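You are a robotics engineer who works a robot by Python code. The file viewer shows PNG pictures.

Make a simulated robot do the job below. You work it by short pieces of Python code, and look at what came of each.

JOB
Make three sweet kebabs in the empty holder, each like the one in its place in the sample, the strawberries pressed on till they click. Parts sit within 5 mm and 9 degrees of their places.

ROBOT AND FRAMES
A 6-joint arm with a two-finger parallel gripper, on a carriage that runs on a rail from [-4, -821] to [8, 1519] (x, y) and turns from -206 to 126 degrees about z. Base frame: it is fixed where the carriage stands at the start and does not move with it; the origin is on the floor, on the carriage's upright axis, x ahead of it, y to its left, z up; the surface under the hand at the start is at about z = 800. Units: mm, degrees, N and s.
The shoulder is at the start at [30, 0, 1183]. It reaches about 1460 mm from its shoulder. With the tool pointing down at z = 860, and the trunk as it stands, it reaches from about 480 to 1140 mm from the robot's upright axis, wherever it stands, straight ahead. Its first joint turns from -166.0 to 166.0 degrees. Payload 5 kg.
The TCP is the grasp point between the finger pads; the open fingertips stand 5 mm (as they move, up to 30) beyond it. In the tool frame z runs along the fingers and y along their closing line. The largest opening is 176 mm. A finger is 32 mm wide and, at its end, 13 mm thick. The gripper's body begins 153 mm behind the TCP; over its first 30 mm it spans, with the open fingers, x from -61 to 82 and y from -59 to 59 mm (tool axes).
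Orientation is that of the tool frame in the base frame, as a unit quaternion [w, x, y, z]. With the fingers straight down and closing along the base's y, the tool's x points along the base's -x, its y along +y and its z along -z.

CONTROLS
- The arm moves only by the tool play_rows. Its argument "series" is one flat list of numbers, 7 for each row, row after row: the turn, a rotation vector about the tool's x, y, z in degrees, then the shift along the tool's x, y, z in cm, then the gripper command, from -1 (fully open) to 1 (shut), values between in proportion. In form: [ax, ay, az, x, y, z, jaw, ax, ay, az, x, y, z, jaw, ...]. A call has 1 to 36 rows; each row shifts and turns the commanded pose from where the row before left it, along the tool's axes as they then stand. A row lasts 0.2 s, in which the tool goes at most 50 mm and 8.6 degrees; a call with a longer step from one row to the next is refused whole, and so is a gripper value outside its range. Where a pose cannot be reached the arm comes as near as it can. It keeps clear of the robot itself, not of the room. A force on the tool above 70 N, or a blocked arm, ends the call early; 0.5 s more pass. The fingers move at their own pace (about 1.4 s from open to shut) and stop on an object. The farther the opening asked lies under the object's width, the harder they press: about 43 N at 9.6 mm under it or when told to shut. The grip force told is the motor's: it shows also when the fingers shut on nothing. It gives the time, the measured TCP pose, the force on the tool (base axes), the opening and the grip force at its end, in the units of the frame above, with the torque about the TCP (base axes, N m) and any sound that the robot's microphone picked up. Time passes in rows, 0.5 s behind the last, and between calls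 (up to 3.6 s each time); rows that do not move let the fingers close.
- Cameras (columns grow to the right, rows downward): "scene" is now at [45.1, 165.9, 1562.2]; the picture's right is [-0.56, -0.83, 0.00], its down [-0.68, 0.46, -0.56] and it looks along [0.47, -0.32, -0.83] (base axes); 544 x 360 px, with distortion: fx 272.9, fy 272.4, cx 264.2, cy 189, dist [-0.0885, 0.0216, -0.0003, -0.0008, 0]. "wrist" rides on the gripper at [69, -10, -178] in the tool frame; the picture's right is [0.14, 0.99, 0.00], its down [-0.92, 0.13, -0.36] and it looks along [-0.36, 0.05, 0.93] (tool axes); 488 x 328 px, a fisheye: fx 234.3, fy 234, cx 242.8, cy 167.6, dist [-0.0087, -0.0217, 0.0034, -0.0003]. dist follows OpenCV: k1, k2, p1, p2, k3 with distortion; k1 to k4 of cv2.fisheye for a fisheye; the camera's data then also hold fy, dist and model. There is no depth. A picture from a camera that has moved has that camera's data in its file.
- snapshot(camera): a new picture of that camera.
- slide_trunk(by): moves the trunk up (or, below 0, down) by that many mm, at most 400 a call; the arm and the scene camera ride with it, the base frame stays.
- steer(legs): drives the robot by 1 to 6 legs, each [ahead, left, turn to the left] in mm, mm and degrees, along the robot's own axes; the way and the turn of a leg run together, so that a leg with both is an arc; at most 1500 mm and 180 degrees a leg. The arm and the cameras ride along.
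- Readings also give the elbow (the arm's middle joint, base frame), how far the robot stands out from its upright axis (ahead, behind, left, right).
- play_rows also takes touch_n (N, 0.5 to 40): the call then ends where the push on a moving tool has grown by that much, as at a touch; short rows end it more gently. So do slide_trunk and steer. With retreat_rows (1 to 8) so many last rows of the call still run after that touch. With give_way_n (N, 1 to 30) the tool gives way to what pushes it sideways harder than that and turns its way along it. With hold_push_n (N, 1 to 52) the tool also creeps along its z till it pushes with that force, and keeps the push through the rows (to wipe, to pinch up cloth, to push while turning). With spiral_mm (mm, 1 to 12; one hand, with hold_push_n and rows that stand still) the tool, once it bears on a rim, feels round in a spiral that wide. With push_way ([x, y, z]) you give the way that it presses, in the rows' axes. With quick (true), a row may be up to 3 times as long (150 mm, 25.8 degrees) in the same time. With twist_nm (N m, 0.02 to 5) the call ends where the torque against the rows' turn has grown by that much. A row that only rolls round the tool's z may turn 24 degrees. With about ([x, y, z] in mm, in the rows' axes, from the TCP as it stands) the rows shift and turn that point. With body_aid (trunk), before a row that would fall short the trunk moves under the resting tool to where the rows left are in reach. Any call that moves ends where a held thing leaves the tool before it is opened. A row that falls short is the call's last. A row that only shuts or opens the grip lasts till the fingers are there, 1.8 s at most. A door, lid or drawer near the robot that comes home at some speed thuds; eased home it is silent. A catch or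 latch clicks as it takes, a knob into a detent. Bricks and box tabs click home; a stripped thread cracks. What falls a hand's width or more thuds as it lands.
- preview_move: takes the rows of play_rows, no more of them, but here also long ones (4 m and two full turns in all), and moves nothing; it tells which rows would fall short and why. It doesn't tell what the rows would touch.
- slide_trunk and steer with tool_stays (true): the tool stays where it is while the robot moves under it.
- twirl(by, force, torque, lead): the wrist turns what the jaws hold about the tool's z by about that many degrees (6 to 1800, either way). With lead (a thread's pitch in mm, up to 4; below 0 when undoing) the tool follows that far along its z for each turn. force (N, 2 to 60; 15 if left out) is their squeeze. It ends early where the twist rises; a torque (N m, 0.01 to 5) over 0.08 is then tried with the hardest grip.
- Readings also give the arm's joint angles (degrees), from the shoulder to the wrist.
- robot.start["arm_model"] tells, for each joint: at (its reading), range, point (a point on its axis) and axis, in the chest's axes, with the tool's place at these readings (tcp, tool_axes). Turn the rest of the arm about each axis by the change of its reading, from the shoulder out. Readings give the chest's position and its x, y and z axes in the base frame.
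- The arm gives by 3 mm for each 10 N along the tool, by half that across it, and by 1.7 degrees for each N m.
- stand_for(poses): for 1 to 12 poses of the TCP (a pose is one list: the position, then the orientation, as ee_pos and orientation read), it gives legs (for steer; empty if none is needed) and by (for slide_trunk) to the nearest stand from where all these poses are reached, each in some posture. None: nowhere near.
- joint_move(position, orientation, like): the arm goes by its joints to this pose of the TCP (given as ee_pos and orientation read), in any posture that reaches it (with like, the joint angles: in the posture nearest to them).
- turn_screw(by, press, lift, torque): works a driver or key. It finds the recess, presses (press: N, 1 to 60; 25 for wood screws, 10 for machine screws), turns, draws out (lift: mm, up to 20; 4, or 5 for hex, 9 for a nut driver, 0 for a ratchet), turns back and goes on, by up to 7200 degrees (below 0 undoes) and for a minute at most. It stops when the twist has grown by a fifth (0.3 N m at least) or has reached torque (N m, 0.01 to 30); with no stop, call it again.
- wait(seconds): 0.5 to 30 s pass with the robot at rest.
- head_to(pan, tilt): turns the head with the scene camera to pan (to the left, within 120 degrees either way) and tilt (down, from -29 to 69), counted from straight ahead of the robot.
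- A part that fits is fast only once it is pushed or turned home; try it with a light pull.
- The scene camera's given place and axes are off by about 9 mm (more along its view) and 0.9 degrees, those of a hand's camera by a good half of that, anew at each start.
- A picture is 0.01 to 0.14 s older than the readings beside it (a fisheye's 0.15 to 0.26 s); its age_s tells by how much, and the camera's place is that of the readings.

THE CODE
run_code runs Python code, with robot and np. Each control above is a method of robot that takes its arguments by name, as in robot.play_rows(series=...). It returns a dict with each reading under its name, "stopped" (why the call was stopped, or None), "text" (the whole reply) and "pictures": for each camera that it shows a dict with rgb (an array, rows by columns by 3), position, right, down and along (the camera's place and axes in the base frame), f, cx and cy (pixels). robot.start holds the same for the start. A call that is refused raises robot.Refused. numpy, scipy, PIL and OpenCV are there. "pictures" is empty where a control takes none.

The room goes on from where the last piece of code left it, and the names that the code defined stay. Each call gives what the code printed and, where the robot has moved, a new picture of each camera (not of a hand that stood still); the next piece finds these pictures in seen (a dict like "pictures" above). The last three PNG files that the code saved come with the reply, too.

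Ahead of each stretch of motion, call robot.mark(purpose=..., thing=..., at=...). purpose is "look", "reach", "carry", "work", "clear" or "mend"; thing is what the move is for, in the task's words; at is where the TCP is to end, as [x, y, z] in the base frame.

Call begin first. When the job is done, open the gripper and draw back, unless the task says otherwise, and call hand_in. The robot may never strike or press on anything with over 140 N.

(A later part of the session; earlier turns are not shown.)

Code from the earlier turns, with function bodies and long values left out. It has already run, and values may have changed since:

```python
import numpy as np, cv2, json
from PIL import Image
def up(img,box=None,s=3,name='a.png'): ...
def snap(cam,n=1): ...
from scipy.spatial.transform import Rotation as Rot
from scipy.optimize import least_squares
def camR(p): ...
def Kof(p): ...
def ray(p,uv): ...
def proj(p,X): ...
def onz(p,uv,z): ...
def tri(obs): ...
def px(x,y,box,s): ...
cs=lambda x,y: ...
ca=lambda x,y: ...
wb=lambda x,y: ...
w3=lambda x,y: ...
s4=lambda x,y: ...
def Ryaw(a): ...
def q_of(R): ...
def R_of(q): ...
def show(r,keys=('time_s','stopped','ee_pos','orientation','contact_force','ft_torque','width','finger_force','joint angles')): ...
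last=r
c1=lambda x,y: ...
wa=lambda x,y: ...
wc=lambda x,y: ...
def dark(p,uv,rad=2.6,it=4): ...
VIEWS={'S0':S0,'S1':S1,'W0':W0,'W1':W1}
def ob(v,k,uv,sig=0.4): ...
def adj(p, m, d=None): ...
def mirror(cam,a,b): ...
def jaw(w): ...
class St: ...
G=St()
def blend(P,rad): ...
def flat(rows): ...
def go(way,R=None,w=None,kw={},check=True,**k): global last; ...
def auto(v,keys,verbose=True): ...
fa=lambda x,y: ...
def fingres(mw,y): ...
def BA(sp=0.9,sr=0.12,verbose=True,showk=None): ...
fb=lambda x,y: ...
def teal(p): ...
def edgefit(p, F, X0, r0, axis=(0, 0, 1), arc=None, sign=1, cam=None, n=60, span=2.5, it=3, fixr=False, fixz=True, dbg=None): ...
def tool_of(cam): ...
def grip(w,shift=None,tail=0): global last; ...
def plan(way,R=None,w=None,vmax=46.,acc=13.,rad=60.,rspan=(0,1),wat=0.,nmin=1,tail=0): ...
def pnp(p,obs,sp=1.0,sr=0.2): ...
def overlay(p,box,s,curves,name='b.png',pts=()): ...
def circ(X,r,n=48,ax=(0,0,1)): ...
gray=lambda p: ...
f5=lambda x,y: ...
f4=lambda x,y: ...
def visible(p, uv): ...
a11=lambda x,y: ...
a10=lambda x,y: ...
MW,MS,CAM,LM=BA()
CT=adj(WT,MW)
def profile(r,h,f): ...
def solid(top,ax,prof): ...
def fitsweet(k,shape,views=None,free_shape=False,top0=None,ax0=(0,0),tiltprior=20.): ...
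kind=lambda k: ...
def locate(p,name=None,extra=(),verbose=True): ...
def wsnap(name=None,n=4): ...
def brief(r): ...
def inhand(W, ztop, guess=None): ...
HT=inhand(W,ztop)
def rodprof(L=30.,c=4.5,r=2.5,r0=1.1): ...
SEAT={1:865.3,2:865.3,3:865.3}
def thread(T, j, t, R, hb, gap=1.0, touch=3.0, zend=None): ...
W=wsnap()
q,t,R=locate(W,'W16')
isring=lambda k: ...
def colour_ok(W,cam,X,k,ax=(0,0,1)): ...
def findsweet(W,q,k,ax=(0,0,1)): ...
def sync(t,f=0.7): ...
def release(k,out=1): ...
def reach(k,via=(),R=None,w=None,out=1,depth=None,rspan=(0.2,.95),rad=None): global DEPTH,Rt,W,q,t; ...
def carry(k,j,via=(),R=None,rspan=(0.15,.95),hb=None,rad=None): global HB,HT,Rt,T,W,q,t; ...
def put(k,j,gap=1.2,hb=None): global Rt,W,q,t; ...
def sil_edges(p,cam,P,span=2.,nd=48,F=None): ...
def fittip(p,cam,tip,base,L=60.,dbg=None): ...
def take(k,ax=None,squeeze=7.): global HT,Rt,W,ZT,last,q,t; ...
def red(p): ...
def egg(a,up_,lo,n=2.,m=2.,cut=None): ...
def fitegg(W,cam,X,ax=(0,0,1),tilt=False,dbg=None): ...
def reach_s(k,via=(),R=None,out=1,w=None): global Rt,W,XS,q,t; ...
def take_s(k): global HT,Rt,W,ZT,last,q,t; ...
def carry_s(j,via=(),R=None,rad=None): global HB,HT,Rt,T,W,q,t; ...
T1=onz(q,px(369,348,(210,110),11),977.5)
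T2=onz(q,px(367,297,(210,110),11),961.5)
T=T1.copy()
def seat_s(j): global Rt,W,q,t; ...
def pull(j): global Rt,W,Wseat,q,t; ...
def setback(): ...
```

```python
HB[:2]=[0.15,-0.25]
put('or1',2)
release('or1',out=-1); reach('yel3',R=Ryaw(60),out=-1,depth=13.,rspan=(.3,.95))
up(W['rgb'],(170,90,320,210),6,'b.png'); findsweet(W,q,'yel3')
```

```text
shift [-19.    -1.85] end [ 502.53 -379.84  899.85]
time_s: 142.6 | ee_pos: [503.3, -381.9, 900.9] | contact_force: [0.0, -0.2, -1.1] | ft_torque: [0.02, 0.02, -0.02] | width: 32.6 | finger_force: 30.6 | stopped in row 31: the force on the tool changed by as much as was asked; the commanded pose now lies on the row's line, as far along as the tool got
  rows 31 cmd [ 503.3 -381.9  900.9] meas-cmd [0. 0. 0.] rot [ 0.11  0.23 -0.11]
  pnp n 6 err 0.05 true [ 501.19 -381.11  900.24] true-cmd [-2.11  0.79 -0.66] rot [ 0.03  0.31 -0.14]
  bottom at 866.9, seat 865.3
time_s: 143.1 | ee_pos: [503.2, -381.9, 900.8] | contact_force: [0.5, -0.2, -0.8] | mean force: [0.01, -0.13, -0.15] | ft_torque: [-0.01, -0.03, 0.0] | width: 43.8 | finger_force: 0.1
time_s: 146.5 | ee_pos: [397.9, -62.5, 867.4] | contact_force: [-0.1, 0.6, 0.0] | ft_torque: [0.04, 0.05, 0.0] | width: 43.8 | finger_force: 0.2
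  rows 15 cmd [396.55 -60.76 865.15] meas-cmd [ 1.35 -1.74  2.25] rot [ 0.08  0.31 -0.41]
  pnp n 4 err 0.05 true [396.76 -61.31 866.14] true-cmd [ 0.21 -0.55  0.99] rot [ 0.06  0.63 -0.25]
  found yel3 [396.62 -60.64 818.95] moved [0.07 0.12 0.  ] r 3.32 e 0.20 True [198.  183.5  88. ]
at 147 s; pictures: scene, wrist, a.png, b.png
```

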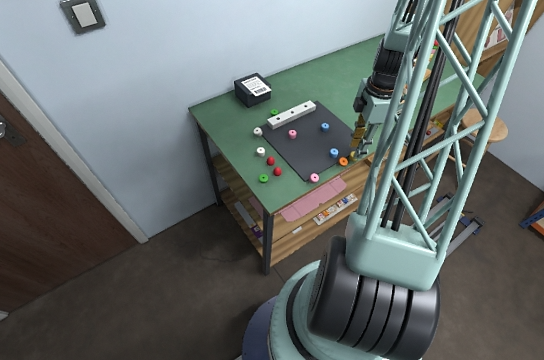

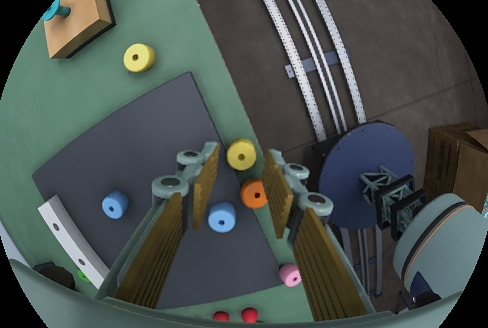

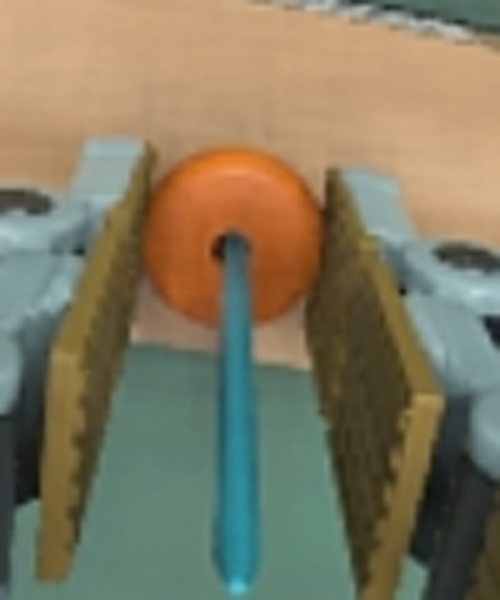

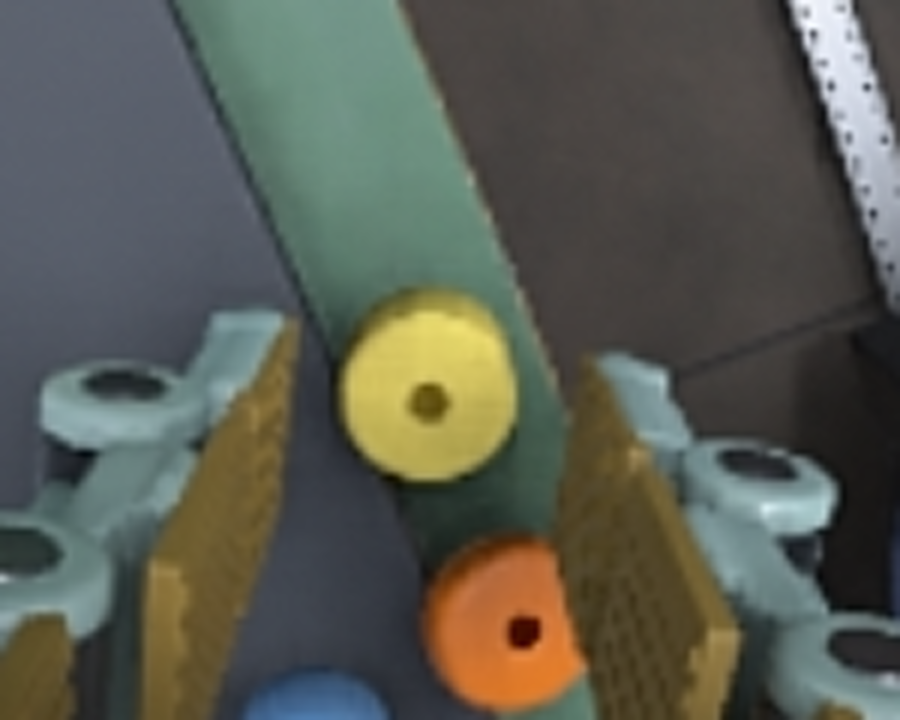

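```python
SEAT[2]=878.0; SEAT[1]=866.0
take('yel3'); carry('yel3',2,via=[[440,-260,1040]])
```

```text
found yel3 [396.62 -60.64 818.95] moved [0.07 0.12 0.  ] r 3.32 e 0.20 True [198.  183.5  88. ]
time_s: 149.0 | ee_pos: [398.4, -60.9, 837.3] | contact_force: [0.0, 0.6, 0.9] | mean force: [0.07, -0.04, 2.04] | ft_torque: [-0.03, 0.01, -0.01] | width: 25.9 | finger_force: 16.8
  pnp n 2 err 0.08 true [397.04 -60.3  835.73] true-cmd [ 0.42  0.34 -0.42] rot [-0.08  0.35 -0.48]
  in hand [ 0.35 -0.15 16.79] [ 0.78 -0.31 16.79] r 3.55 e 0.17
time_s: 152.5 | ee_pos: [520.6, -382.0, 1039.1] | contact_force: [-0.1, -0.4, -0.4] | mean force: [-0.42, -0.25, -0.07] | ft_torque: [0.03, 0.02, 0.01] | width: 25.9 | finger_force: 16.2
  rows 16 cmd [ 520.9  -379.47 1038.49] meas-cmd [-0.3  -2.53  0.61] rot [-0.11  0.23 -0.23]
  pnp n 10 err 0.07 true [ 520.14 -380.29 1038.07] true-cmd [-0.76 -0.82 -0.42] rot [ 0.05  0.42 -0.09]
  in hand [ 1.23 -0.16 16.79] [ 0.67 -0.27 16.79] r 3.52 e 0.15
  tip [ 501.51 -380.3   977.7 ] moved [-0.62 -0.52  0.  ] bias -0.10 e 0.12
at 152 s; pictures: scene, wrist, b.png
```

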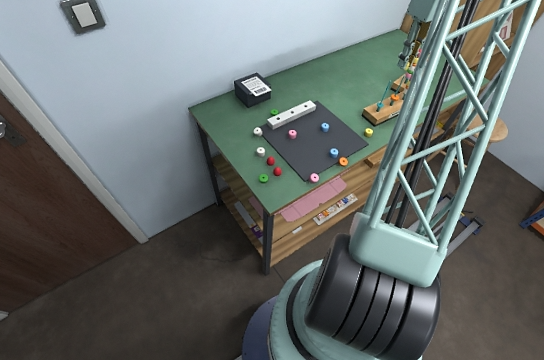

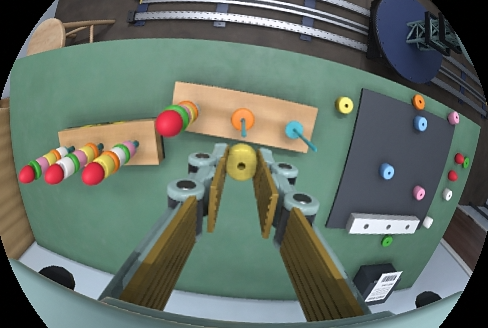

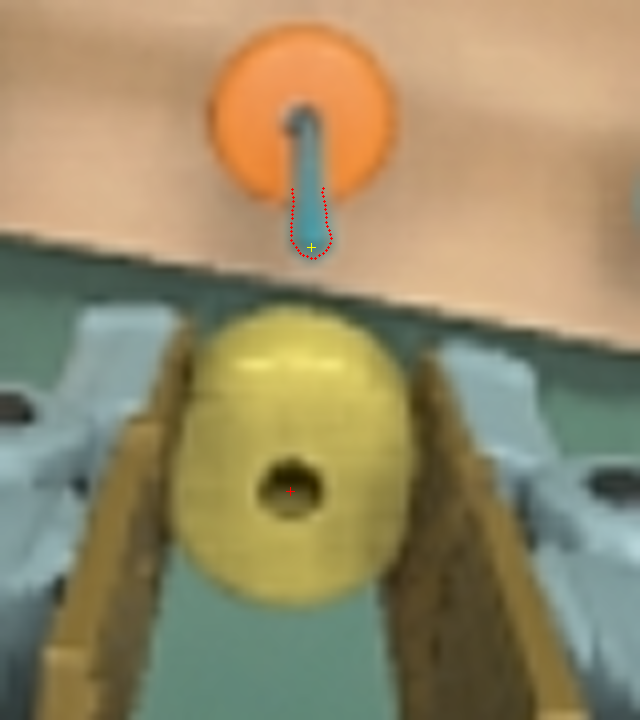

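```python
def resync_R(): G.R=R_of(np.array(last['orientation'])/np.linalg.norm(last['orientation']))
put('yel3',2)
release('yel3'); resync_R(); reach('pink1'); take('pink1'); carry('pink1',2,via=[[570,-300,1043]])
```

```text
shift [-17.67   0.23] end [ 502.58 -380.1   919.98]
time_s: 158.2 | ee_pos: [505.9, -380.0, 920.0] | contact_force: [0.0, 0.6, 0.5] | ft_torque: [-0.01, 0.02, -0.06] | width: 25.9 | finger_force: 16.7
  rows 28 cmd [ 502.58 -380.1   919.98] meas-cmd [3.32 0.1  0.02] rot [-0.11  0.23 -0.23]
  pnp n 6 err 0.09 true [ 503.62 -378.98  920.22] true-cmd [1.04 1.12 0.24] rot [ 0.06  0.44 -0.12]
  bottom at 879.4, seat 878.0
time_s: 158.8 | ee_pos: [505.8, -379.9, 919.8] | contact_force: [-0.3, -0.7, -0.1] | mean force: [0.2, -0.01, 0.16] | ft_torque: [0.02, 0.0, 0.03] | width: 43.6 | finger_force: 0.0
time_s: 162.2 | ee_pos: [606.0, 64.7, 873.1] | contact_force: [0.7, 0.4, -0.5] | ft_torque: [0.02, 0.06, 0.0] | width: 43.6 | finger_force: 0.1
  rows 16 cmd [605.4   66.07 872.82] meas-cmd [ 0.6  -1.37  0.28] rot [ 0.    0.23 -0.23]
  pnp n 4 err 0.08 true [604.37  66.59 875.44] true-cmd [-1.02  0.52  2.62] rot [ 0.23  0.27 -0.06]
  found pink1 [605.7   65.77 826.62] moved [ 0.3 -0.3  0. ] r 3.54 e 0.11 True [200.5 133.5 166. ]
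time_s: 164.5 | ee_pos: [608.2, 64.9, 839.6] | contact_force: [0.7, 0.2, 0.9] | mean force: [0.03, -0.09, -0.02] | ft_torque: [-0.01, 0.0, -0.02] | width: 29.7 | finger_force: 25.6
  pnp n 4 err 0.09 true [606.04  66.27 837.54] true-cmd [ 0.34  0.5  -2.28] rot [ 0.41  0.16 -0.09]
  in hand [ 0.44 -0.29 10.92] [ 0.15 -0.16 10.92] r 3.48 e 0.16
time_s: 168.2 | ee_pos: [522.4, -383.1, 1030.9] | contact_force: [-0.2, 0.3, -0.5] | mean force: [-0.21, -0.13, -0.39] | ft_torque: [0.0, 0.01, 0.03] | width: 29.7 | finger_force: 26.3
  rows 18 cmd [ 520.27 -379.63 1032.62] meas-cmd [ 2.13 -3.47 -1.72] rot [0.23 0.11 0.  ]
  pnp n 9 err 0.08 true [ 521.71 -381.06 1030.48] true-cmd [ 1.44 -1.43 -2.14] rot [ 0.45  0.18 -0.1 ]
  in hand [ 0.61  0.06 10.92] [ 0.13 -0.14 10.92] r 3.46 e 0.15
  tip [ 502.24 -379.45  977.7 ] moved [0.12 0.34 0.  ] bias -0.17 e 0.12
at 168 s; pictures: scene, wrist, a.png, b.png
```

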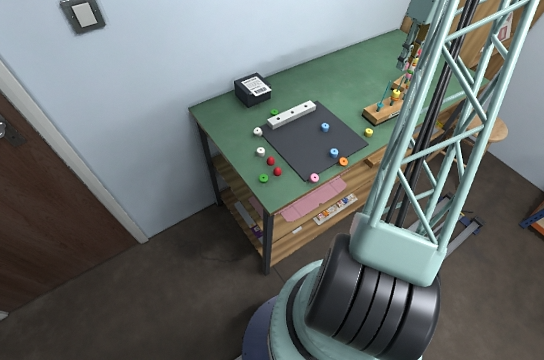

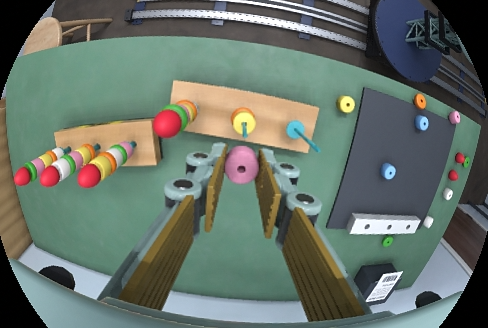

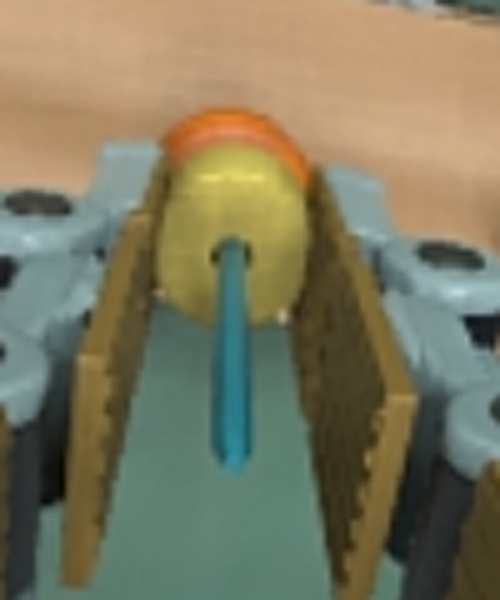

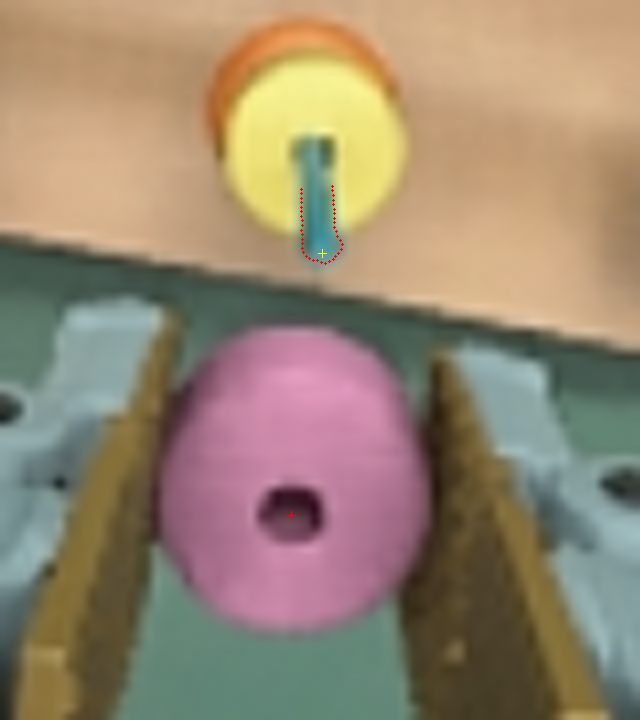

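```python
def Rest():
    Rr=R_of(np.array(last['orientation'])/np.linalg.norm(last['orientation']))
    return Rot.from_matrix(np.array([Rr,G.R])).mean([0.7,0.3]).as_matrix()
def resync_R(): G.R=Rest()
_go=go
def go(way,R=None,w=None,kw={},check=True,**k):
    if k.get('tail',0) in(1,2) and not kw: k['tail']=3
    Rk=G.R if R is None else R
    G.R=Rest(); return _go(way,Rk,w,kw,check,**k)
put('pink1',2)
release('pink1'); reach('gr2',depth=7.5); findsweet(W,q,'gr2'); up(W['rgb'],(170,90,320,210),6,'b.png')
```

```text
shift [-19.23   1.48] end [ 502.37 -379.83  938.11]
time_s: 173.0 | ee_pos: [500.3, -379.9, 939.1] | contact_force: [-0.4, -1.0, -0.4] | ft_torque: [-0.05, -0.03, -0.01] | width: 29.7 | finger_force: 25.2
  rows 23 cmd [ 502.37 -379.83  938.11] meas-cmd [-2.07 -0.07  0.99] rot [0.34 0.11 0.  ]
  pnp n 6 err 0.07 true [ 500.98 -378.29  939.47] true-cmd [-1.38  1.55  1.36] rot [ 0.46  0.19 -0.14]
  bottom at 904.6, seat 902.0
time_s: 173.8 | ee_pos: [502.0, -380.5, 941.3] | contact_force: [-1.0, 0.2, 0.2] | mean force: [-0.18, -0.22, 0.08] | ft_torque: [0.03, 0.01, -0.05] | width: 43.8 | finger_force: 0.1
time_s: 177.7 | ee_pos: [759.8, 38.2, 850.0] | contact_force: [0.6, 0.6, -0.4] | mean force: [-0.04, 0.31, -0.02] | ft_torque: [-0.03, -0.02, 0.0] | width: 43.8 | finger_force: 0.1
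  rows 19 cmd [759.04  40.51 851.91] meas-cmd [ 0.76 -2.31 -1.91] rot [ 0.    0.   -0.11]
  pnp n 4 err 0.17 true [758.28  39.56 849.98] true-cmd [-0.77 -0.95 -1.93] rot [ 0.13  0.05 -0.03]
  found gr2 [759.69  40.26 805.71] moved [ 0.65 -0.25  0.  ] r 3.42 e 0.16 True [ 61.5 145.   59. ]
at 178 s; pictures: scene, wrist, a.png, b.png
```

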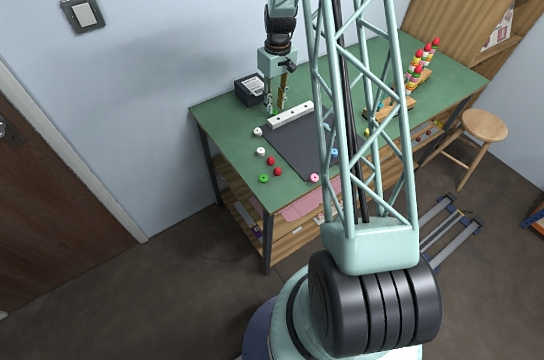

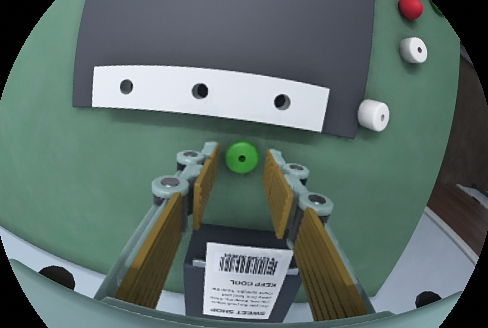

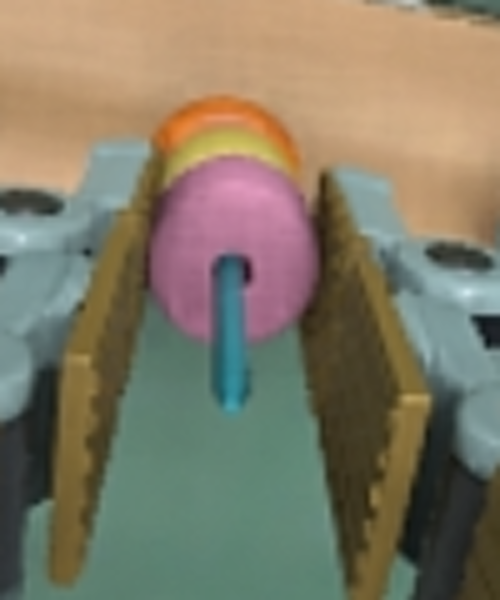

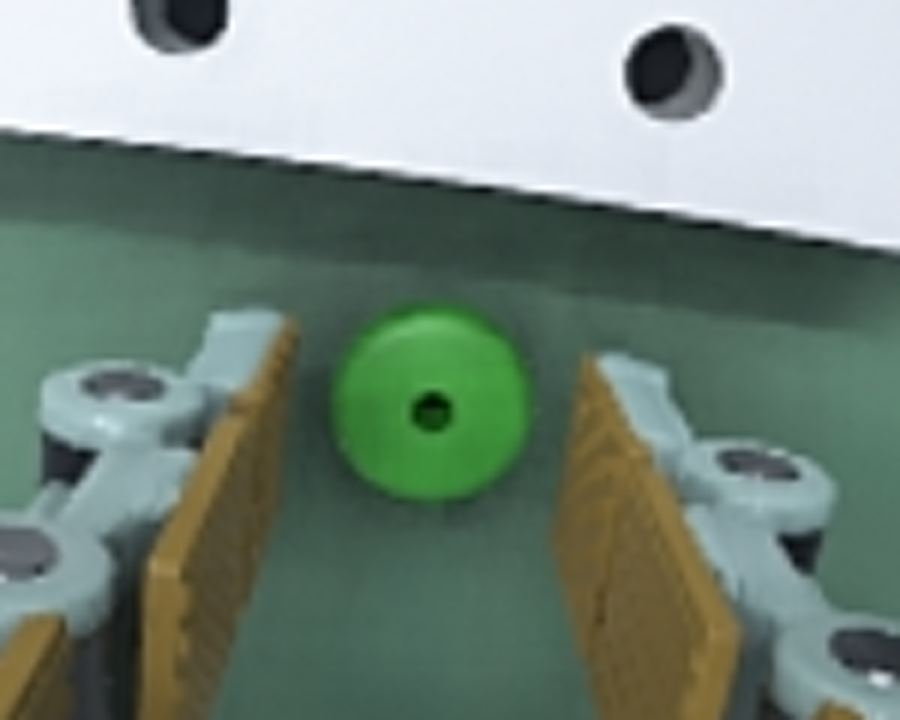

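```python
LM['gr2']=np.array([759.2,40.3,807.0]); DEPTH=8.
take('gr2'); carry('gr2',2,via=[[590,-290,1040]])
```

```text
found gr2 [759.27  40.19 807.  ] moved [ 0.07 -0.11  0.  ] r 3.40 e 0.16 True [ 61.5 145.   59. ]
time_s: 179.7 | ee_pos: [759.0, 39.6, 830.2] | contact_force: [0.3, 0.8, 0.6] | mean force: [0.14, -0.01, 0.41] | ft_torque: [0.01, 0.01, 0.05] | width: 29.9 | finger_force: 21.4
  pnp n 4 err 0.21 true [758.55  40.6  829.55] true-cmd [-0.72  0.41  0.35] rot [ 0.27  0.04 -0.06]
  in hand [-0.24 -0.35 22.54] [-0.6  -0.24 22.54] r 3.52 e 0.15
time_s: 183.6 | ee_pos: [523.4, -381.0, 1036.4] | contact_force: [-0.4, -0.4, 0.4] | mean force: [0.13, -0.18, 0.16] | ft_torque: [-0.03, -0.01, -0.02] | width: 29.9 | finger_force: 21.9
  rows 19 cmd [ 521.52 -379.55 1032.24] meas-cmd [ 1.88 -1.45  4.16] rot [-0.11  0.11  0.  ]
  pnp n 9 err 0.14 true [ 522.99 -379.45 1034.52] true-cmd [1.47 0.09 2.27] rot [-0.18  0.16 -0.1 ]
  in hand [-1.37  0.35 22.54] [-0.27 -0.23 22.54] r 3.70 e 0.15
  tip [ 501.92 -380.24  977.7 ] moved [-0.2  -0.45  0.  ] bias -0.06 e 0.10
at 184 s; pictures: scene, wrist, b.png
```

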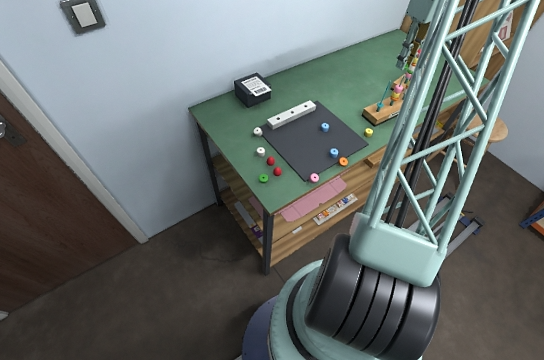

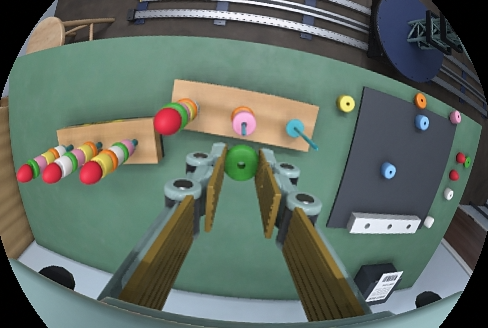

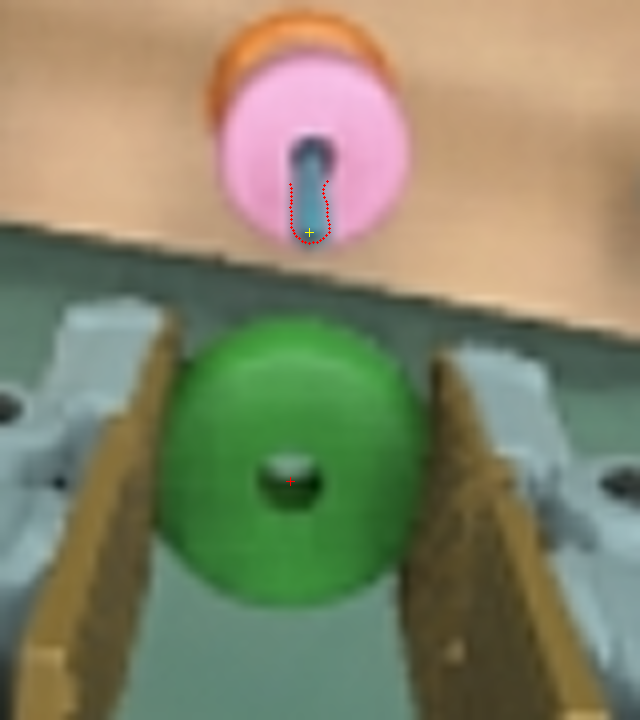

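```python
HB[:2]=[-0.5,-0.24]
put('gr2',2)
LM['white2'][2]=819.0
release('gr2'); reach('white2'); take('white2'); carry('white2',2,via=[[570,-280,1043]])
```

```text
shift [-21.47  -0.44] end [ 501.49 -379.92  961.74]
time_s: 187.6 | ee_pos: [503.4, -380.8, 962.8] | contact_force: [-0.3, -0.2, -0.6] | ft_torque: [0.03, 0.0, -0.01] | width: 29.9 | finger_force: 21.4
  rows 19 cmd [ 501.49 -379.92  961.74] meas-cmd [ 1.91 -0.88  1.06] rot [-0.11  0.11 -0.11]
  pnp n 6 err 0.05 true [ 502.19 -379.17  961.37] true-cmd [ 0.69  0.75 -0.37] rot [ 0.05  0.13 -0.07]
  bottom at 926.8, seat 926.0
time_s: 188.4 | ee_pos: [503.4, -380.8, 962.7] | contact_force: [1.0, 0.1, 0.3] | mean force: [0.14, 0.07, -0.09] | ft_torque: [0.02, -0.01, 0.0] | width: 44.3 | finger_force: 0.0
time_s: 192.9 | ee_pos: [603.0, 209.7, 864.9] | contact_force: [-0.1, 0.6, -1.0] | mean force: [-0.24, -0.09, -0.44] | ft_torque: [-0.02, -0.05, -0.01] | width: 44.3 | finger_force: 0.0
  rows 22 cmd [603.28 212.98 865.2 ] meas-cmd [-0.28 -3.28 -0.3 ] rot [ 0.11 -0.11  0.23]
  pnp n 4 err 0.08 true [600.38 211.92 864.56] true-cmd [-2.9  -1.06 -0.64] rot [ 0.28 -0.06  0.39]
  found white2 [603.69 212.98 819.  ] moved [0.41 0.   0.  ] r 3.42 e 0.12 True [194. 196. 201.]
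time_s: 195.1 | ee_pos: [605.1, 212.2, 833.8] | contact_force: [0.2, -0.3, 0.5] | mean force: [-0.01, -0.03, 0.18] | ft_torque: [0.02, 0.0, -0.01] | width: 29.5 | finger_force: 28.3
  pnp n 2 err 0.02 true [603.72 214.76 831.94] true-cmd [ 0.03  1.78 -0.26] rot [ 0.22 -0.    0.43]
  in hand [ 0.55 -0.34 12.93] [ 0.39 -0.25 12.93] r 3.48 e 0.15
time_s: 199.6 | ee_pos: [519.3, -380.0, 1038.5] | contact_force: [0.3, -0.4, 1.0] | mean force: [-0.19, -0.42, 0.07] | ft_torque: [0.02, 0.02, -0.01] | width: 29.5 | finger_force: 27.6
  rows 22 cmd [ 520.51 -379.53 1034.63] meas-cmd [-1.21 -0.47  3.87] rot [-0.11 -0.11 -0.11]
  pnp n 8 err 0.11 true [ 518.84 -378.91 1036.29] true-cmd [-1.66  0.62  1.66] rot [-0.04  0.   -0.07]
  in hand [ 0.81  0.   12.93] [ 0.4  -0.24 12.93] r 3.44 e 0.16
  tip [ 501.5  -380.27  977.7 ] moved [-0.62 -0.48  0.  ] bias -0.39 e 0.16
at 200 s; pictures: scene, wrist, a.png, b.png
```

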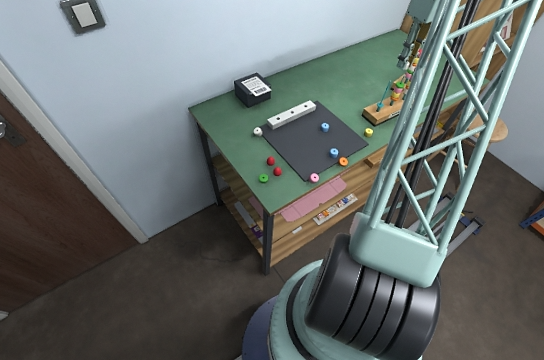

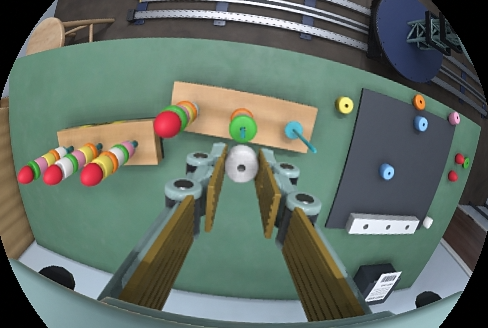

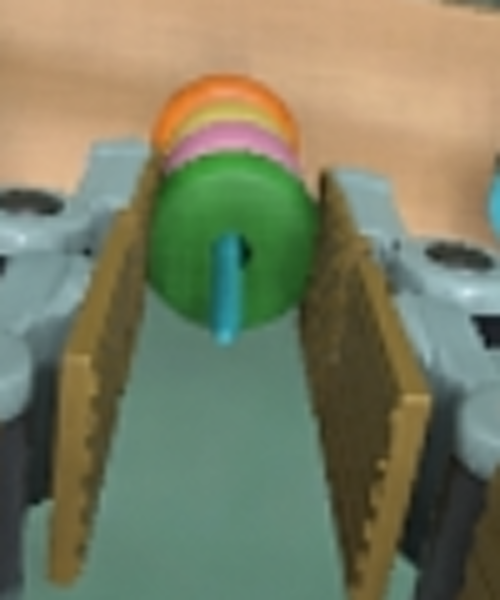

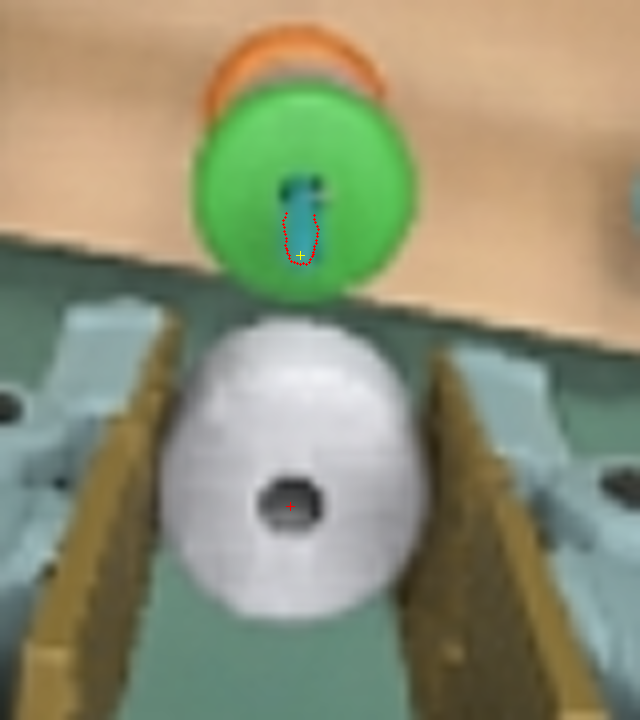

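```python
put('white2',2)
release('white2'); reach_s('s2',w=39.)
```

```text
shift [-16.93  -1.09] end [ 501.95 -380.02  976.13]
time_s: 203.0 | ee_pos: [504.9, -380.9, 977.8] | contact_force: [-0.2, -0.4, 0.2] | ft_torque: [-0.02, 0.0, -0.02] | width: 29.5 | finger_force: 27.8
  rows 16 cmd [ 501.95 -380.02  976.13] meas-cmd [ 2.95 -0.88  1.67] rot [ 0.   -0.11 -0.11]
  pnp n 6 err 0.05 true [ 503.22 -379.68  977.69] true-cmd [1.27 0.34 1.56] rot [-0.01  0.06 -0.06]
  bottom at 940.8, seat 938.0
time_s: 203.8 | ee_pos: [504.9, -380.9, 977.7] | contact_force: [-1.1, -0.1, -0.5] | mean force: [0.0, -0.06, -0.05] | ft_torque: [0.0, 0.03, -0.02] | width: 43.7 | finger_force: 0.0
time_s: 208.3 | ee_pos: [494.7, 213.5, 873.8] | contact_force: [-0.1, -0.5, 0.2] | mean force: [-0.21, -0.08, -0.32] | ft_torque: [0.01, -0.02, 0.01] | width: 39.7 | finger_force: 0.1
  rows 22 cmd [496.33 215.24 872.36] meas-cmd [-1.63 -1.74  1.44] rot [-0.23  0.   -0.23]
  pnp n 5 err 0.07 true [493.95 215.9  872.9 ] true-cmd [-2.38  0.66  0.53] rot [-0.08  0.23 -0.11]
  egg [496.46 215.23] tilt [0. 0.] bias -0.06 rms 0.09
  moved [ 0.13 -0.    0.  ]
at 208 s; pictures: scene, wrist, a.png, b.png
```

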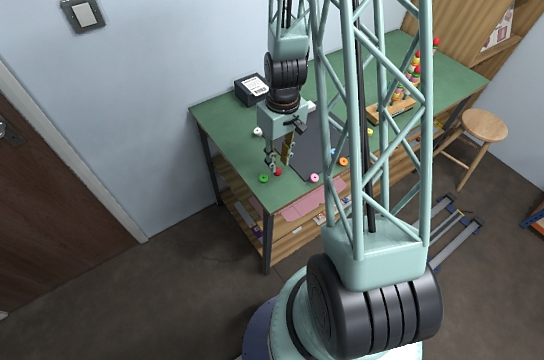

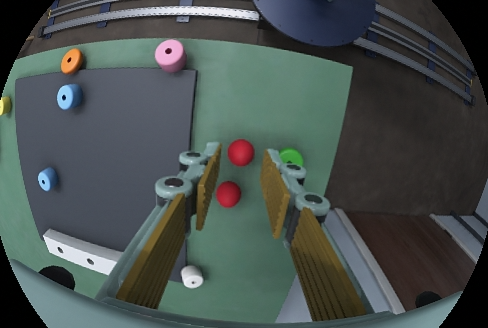

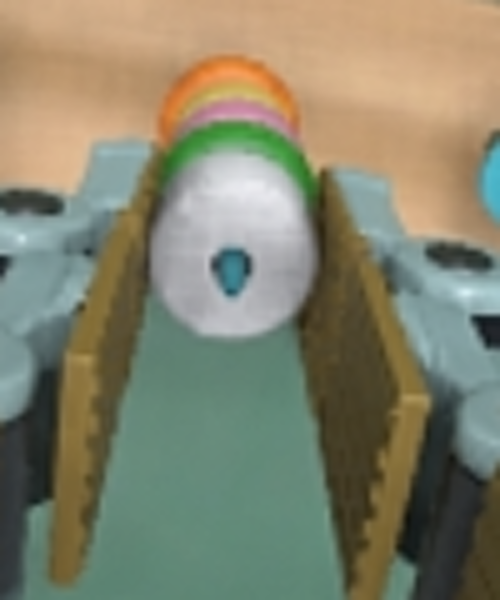

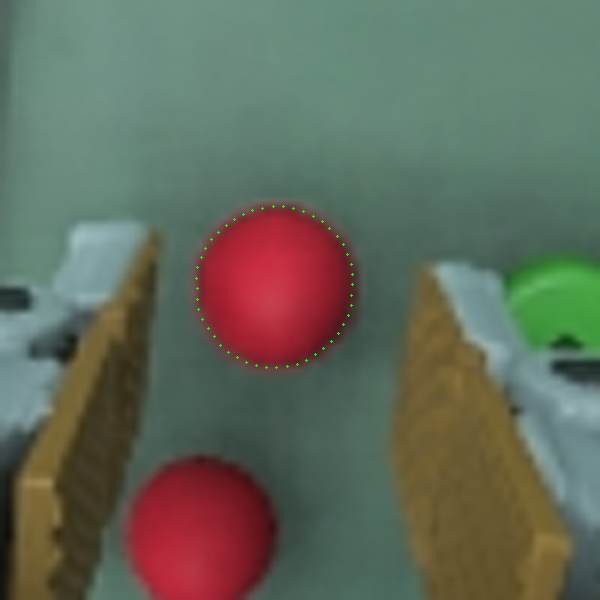

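```python
def keep(name):
    locate(W,name,verbose=False)
keep('W20')
take_s('s2'); keep('W21')
carry_s(2,via=[[540,-200,1040]])
```

```text
time_s: 210.7 | ee_pos: [499.2, 213.4, 829.1] | contact_force: [0.7, 0.2, 0.3] | mean force: [0.01, -0.03, 0.44] | ft_torque: [-0.01, 0.0, -0.01] | width: 27.5 | finger_force: 42.6
  pnp n 4 err 0.08 true [497.   215.5  827.88] true-cmd [ 0.54  0.26 -1.18] rot [0.19 0.14 0.21]
  expected in hand [ 0.48 -0.34 25.42]
  egg [ 0.07 -0.35] tilt [0. 0.] bias -0.03 rms 0.24
  egg [ 0.7 -0.2] tilt [-6.64 -2.97] bias -0.34 rms 0.21
time_s: 215.2 | ee_pos: [520.3, -379.8, 1031.0] | contact_force: [-0.1, 0.1, -0.2] | mean force: [-0.01, -0.39, 0.05] | ft_torque: [-0.01, -0.04, 0.03] | width: 27.5 | finger_force: 42.8
  rows 22 cmd [ 518.19 -379.44 1030.52] meas-cmd [ 2.11 -0.36  0.48] rot [ 0.   -0.11  0.23]
  pnp n 8 err 0.06 true [ 519.55 -380.01 1029.71] true-cmd [ 1.36 -0.57 -0.81] rot [0.09 0.22 0.19]
  egg [ 0.17 -0.12] tilt [0. 0.] bias -0.18 rms 0.20
  egg [0.45 0.02] tilt [-3.05 -2.09] bias -0.29 rms 0.17
  tip [ 500.98 -380.43  977.7 ] moved [-1.14 -0.64  0.  ] bias 0.62 e 0.19
at 215 s; pictures: scene, wrist, b.png
```

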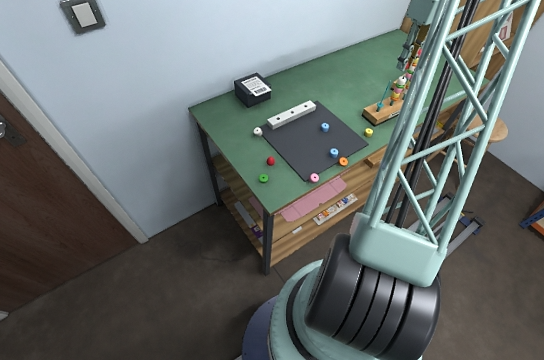

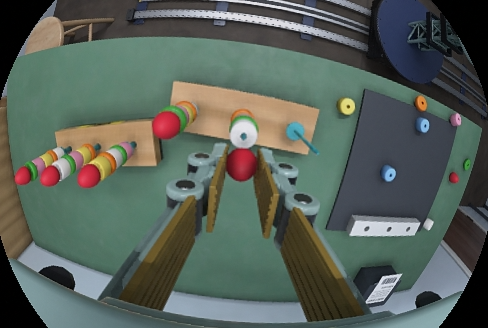

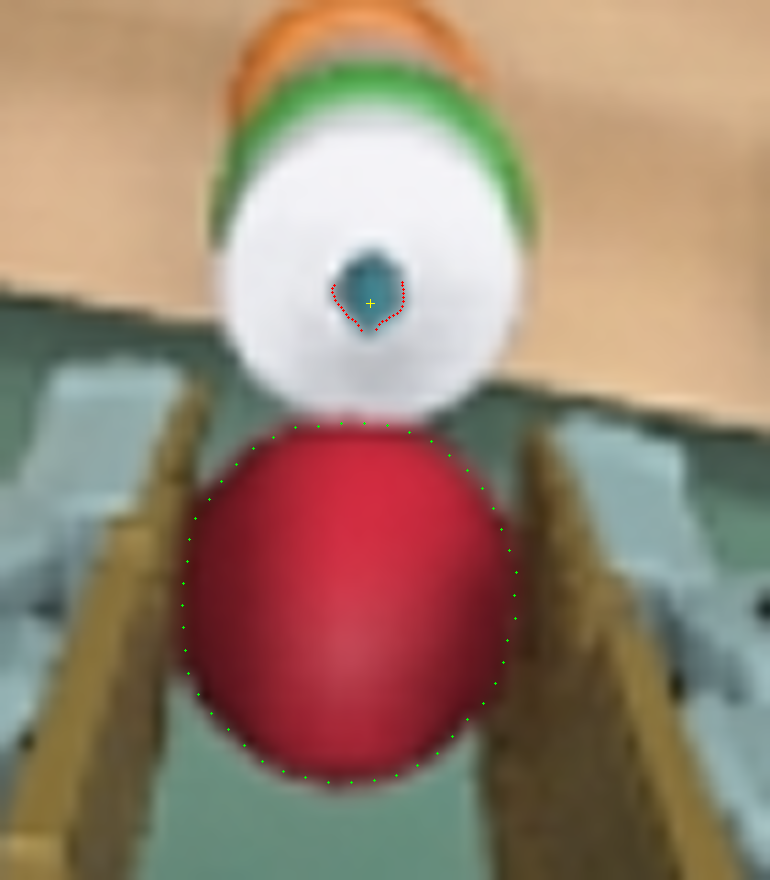

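```python
T1=onz(q,px(369,320,(210,110),11),977.7); T2=onz(q,px(369,286,(210,110),11),962); print(T1,T2)
T=T1.copy(); T[:2]=0.7*T1[:2]+0.3*T2[:2]
seat_s(2)
```

```text
[ 502.58 -380.26  977.7 ] [ 502.96 -380.09  962.  ]
  shift [-16.56  -0.13] seat z 999.4670198828319
time_s: 218.8 | ee_pos: [504.5, -381.3, 999.1] | contact_force: [0.1, 0.0, 2.5] | ft_torque: [0.09, 0.01, -0.02] | width: 27.5 | finger_force: 42.1 | heard: snap
  rows 16 cmd [ 502.99 -380.14  997.47] meas-cmd [ 1.51 -1.16  1.63] rot [-0.23  0.34 -0.23]
  pnp n 7 err 0.11 true [ 503.81 -379.8   998.88] true-cmd [0.82 0.33 1.41] rot [-0.17  0.47 -0.29]
  above seat by -0.5886420132223975
  egg [ 0.14 -0.16] tilt [0. 0.] bias -0.22 rms 0.19
at 219 s; pictures: scene, wrist, b.png
```

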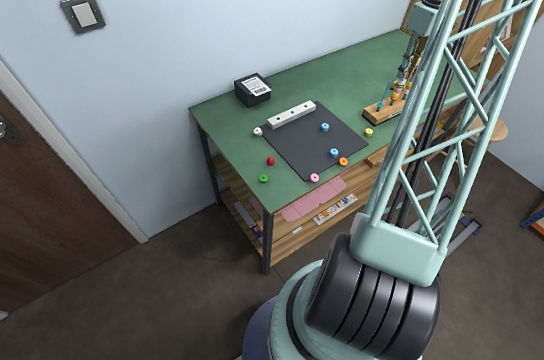

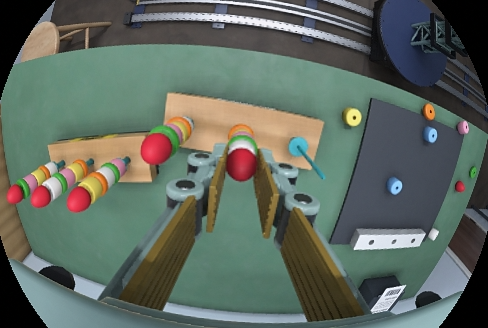

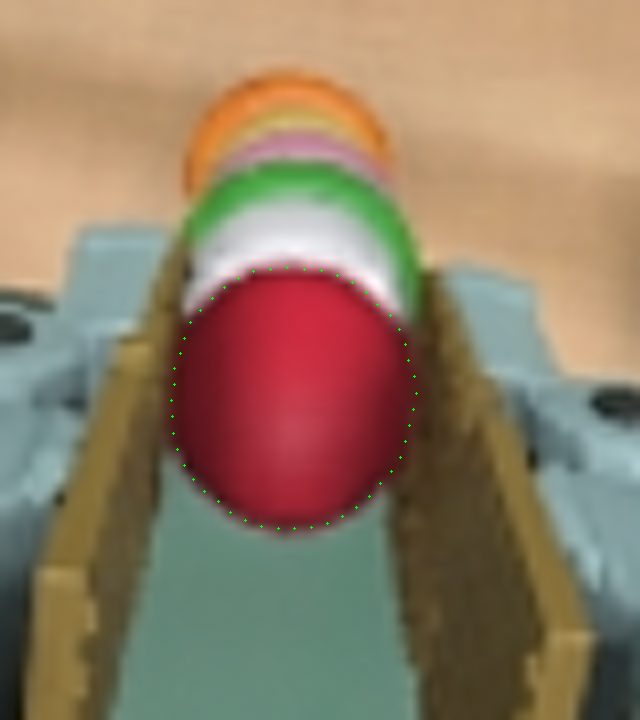

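```python
pull(2)
ims=[]
for v,k in (('W20','pink2'),('W21','pink2'),('W20','or3'),('W9','white1'),('W20','white1')):
    u=proj(CAM[v],LM[k]).astype(int); I=cv2.copyMakeBorder(VIEWS[v]['rgb'],30,30,30,30,cv2.BORDER_CONSTANT); ims.append(cv2.resize(I[u[1]+30-25:u[1]+30+28,u[0]+30-25:u[0]+30+25],None,fx=5,fy=5,interpolation=cv2.INTER_CUBIC))
Image.fromarray(np.hstack(ims)).save('a.png')
```

```text
time_s: 219.9 | ee_pos: [505.4, -381.1, 1005.9] | contact_force: [-0.4, -0.7, -0.2] | mean force: [-0.49, -0.07, -0.49] | ft_torque: [-0.02, 0.04, -0.08] | width: 27.5 | finger_force: 42.6
  rows 5 cmd [ 503.81 -379.8  1004.88] meas-cmd [ 1.59 -1.3   1.02] rot [0.23 0.23 0.34]
  pnp n 7 err 0.06 true [ 503.73 -380.19 1004.29] true-cmd [-0.08 -0.38 -0.59] rot [0.27 0.46 0.13]
at 220 s; pictures: scene, wrist, b.png, a.png
```

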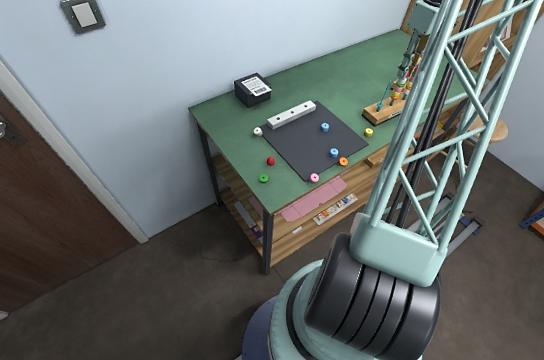

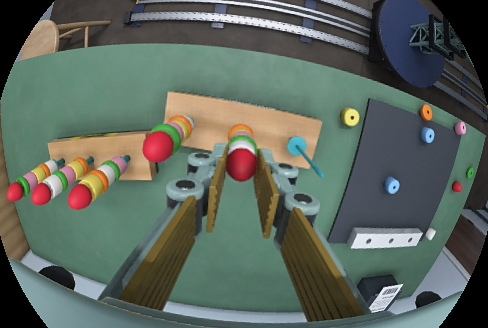

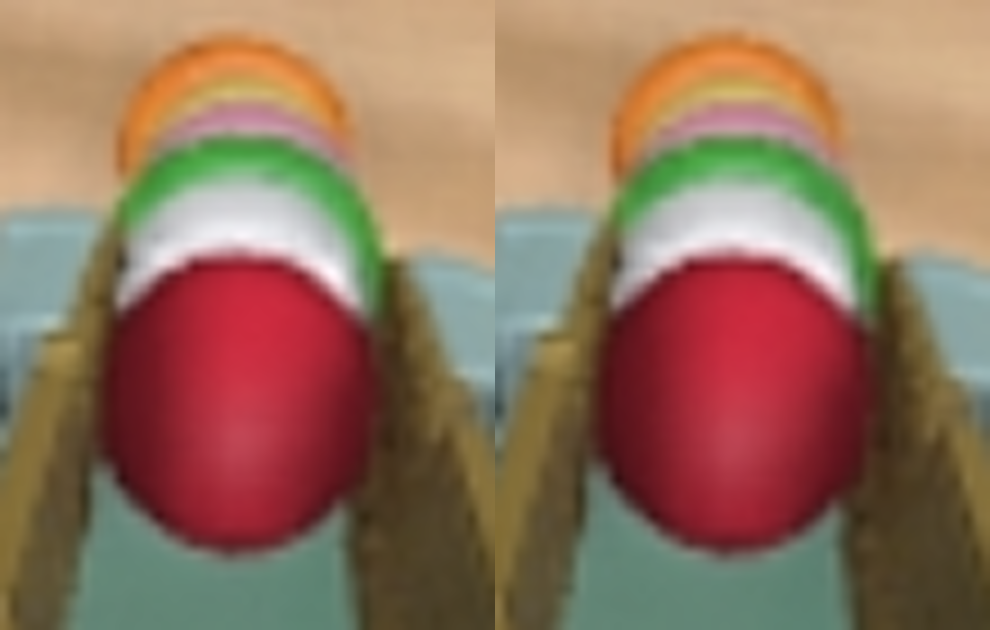

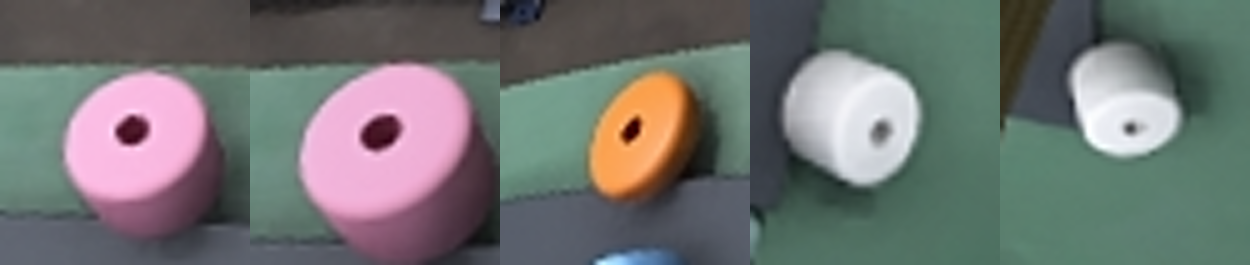

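```python
def feat(p,k):
    a=p['rgb'].astype(float); kd=kind(k)
    return {'pink':a[...,0]-a[...,1],'or':a[...,0]-a[...,2],'white':a[...,0],'yel':a[...,0]-a[...,2],'gr':a[...,1]-a[...,2]}[kd]
def fittilt(k,views,top,ax0,shape,sz=1.0,dbgv=None,free=.3):
    x=np.r_[top,ax0,shape]; top=np.array(top); shape=np.array(shape,float)
    mk=lambda x:solid(x[:3],[x[3],x[4],1],profile(*x[5:8]))
    for it in range(3):
        E=[]
        for p,cam in views:
            d=np.linalg.norm(x[:3]-cam['position']); u=dark(p,proj(cam,x[:3]),3.5*234/d+1.2,it=6)
            E.append(sil_edges(p,cam,mk(x),span=3 if it==0 else 1.5,F=feat(p,k))+(u,))
        def f(x):
            P=mk(x); o=[(x[5:8]-shape)/free,[(x[2]-top[2])/sz]]
            for i,((p,cam),(e,N,wt,u)) in enumerate(zip(views,E)):
                dd=x[8+2*i:10+2*i]; uv=proj(cam,P)+dd; o+=[wt*((uv@N.T).max(0)-(e*N).sum(1))/.6,(proj(cam,x[:3])+dd-u)/.2,dd/.3]
            return np.concatenate(o)
        x=np.r_[x[:8],np.zeros(2*len(views))]
        s=least_squares(f,x,loss='soft_l1',x_scale=np.r_[1,1,1,.05,.05,1,1,1,np.ones(2*len(views))]); x=s.x
    ax=np.array([x[3],x[4],1]); ax/=np.linalg.norm(ax)
    print(k,x[:3],'tilt',np.degrees(np.arctan(x[3:5])),'shape',x[5:8],'rms %.2f'%np.sqrt(np.mean(s.fun**2)))
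    return x[:3],ax
vv=lambda *n:[(VIEWS[v],CAM[v]) for v in n]
fittilt('pink1',vv('W2','W3','W6','W9'),LM['pink1'],(0,0),(14.7,24,2.5),free=2)
fittilt('yel2',vv('W1','W10','W11','W13','W14'),LM['yel2'],(0,0),(14.7,24,2.5),free=2)
fittilt('or2',vv('W2','W3','W6','W9','W14'),LM['or2'],(0,0),(16.5,12,4.5),free=2)
AX={}
LM['pink2'],AX['pink2']=fittilt('pink2',vv('W20','W21','W1','W10'),LM['pink2'],(-.4,0),(14.7,24,2.5))
LM['white1'],AX['white1']=fittilt('white1',vv('W2','W3','W6','W9','W20'),LM['white1'],(0,.43),(14.7,24,2.5))
LM['or3'],AX['or3']=fittilt('or3',vv('W1','W10','W11','W13','W14','W20'),LM['or3'],(-.34,0),(16.5,12,4.5))
```

```text
pink1 [605.42  66.04 826.8 ] tilt [ 1.28 -1.66] shape [14.94 23.76  3.15] rms 0.24
yel2 [ 453.   -199.52  819.07] tilt [ 0.28 -1.96] shape [14.86 23.95  2.88] rms 0.24
or2 [ 643.24 -121.12  814.72] tilt [-1.34 -1.48] shape [16.8   9.22  3.55] rms 0.44
pink2 [396.04 131.42 822.91] tilt [-20.23   0.84] shape [14.75 23.86  2.64] rms 0.55
white1 [691.54 171.65 823.33] tilt [-0.61 23.05] shape [14.64 23.96  2.73] rms 1.17
or3 [398.43 -10.61 811.63] tilt [-17.22  -1.1 ] shape [16.61 10.83  4.44] rms 0.39
at 220 s; pictures: none, as the robot has not moved
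```

```python
setback()
release('s2',out=-1)
k='pink2'; C=LM[k]-12*AX[k]; tgt=np.array([C[0]-0.5,C[1],805.7+30.2]); hov=np.array([tgt[0],tgt[1],874.])
robot.mark(purpose='reach',thing='pink sweet',at=tgt.tolist())
go([G.p+[-55,0,5],hov+[0,0,35],hov],R=Ryaw(0),rad=[25,45],tail=3)
W=wsnap(); keep('W22'); q,t,Rt=locate(W)
XP,axp=fittilt('pink2',vv('W20','W21','W22'),LM['pink2'],(-.37,0),(14.75,24,2.6))
X=findsweet(W,q,'pink2',axp)
overlay(W,(195,105,295,205),7,[(proj(q,circ(X,12.2,ax=axp)),(0,0,255)),(proj(q,circ(X-24*axp,3.4,24,ax=axp)),(0,255,0)),(proj(q,circ(X-21.4*axp,14.75,ax=axp)),(0,255,0))])
```

```text
time_s: 221.3 | ee_pos: [504.4, -381.0, 999.5] | contact_force: [-1.4, 0.5, 0.9] | ft_torque: [0.06, 0.06, 0.01] | width: 27.5 | finger_force: 43.0 | stopped in row 3: the force on the tool changed by as much as was asked; the commanded pose now lies on the row's line, as far along as the tool got
  rows 3 cmd [ 504.4 -381.   999.5] meas-cmd [0. 0. 0.] rot [ 0.23  0.   -0.34]
time_s: 222.1 | ee_pos: [504.5, -381.1, 999.5] | contact_force: [-0.3, 0.6, 0.1] | mean force: [-0.29, 0.35, -0.05] | ft_torque: [-0.02, 0.01, 0.0] | width: 44.6 | finger_force: 0.1
time_s: 226.2 | ee_pos: [399.0, 130.3, 874.2] | contact_force: [-0.4, 0.2, 0.0] | mean force: [0.1, 0.24, -0.42] | ft_torque: [0.0, 0.02, 0.01] | width: 44.6 | finger_force: 0.1
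  rows 20 cmd [399.69 131.26 874.  ] meas-cmd [-0.69 -0.96  0.2 ] rot [-0.11 -0.11  0.23]
  pnp n 4 err 0.09 true [397.35 132.24 873.04] true-cmd [-2.34  0.99 -0.96] rot [ 0.03 -0.    0.21]
pink2 [396.12 131.19 822.54] tilt [-19.62   0.6 ] shape [14.87 23.97  2.69] rms 0.20
  found pink2 [396.13 130.99 822.91] moved [ 0.09 -0.44  0.  ] r 3.24 e 0.15 True [218.5 147.  182. ]
at 226 s; pictures: scene, wrist, b.png
```

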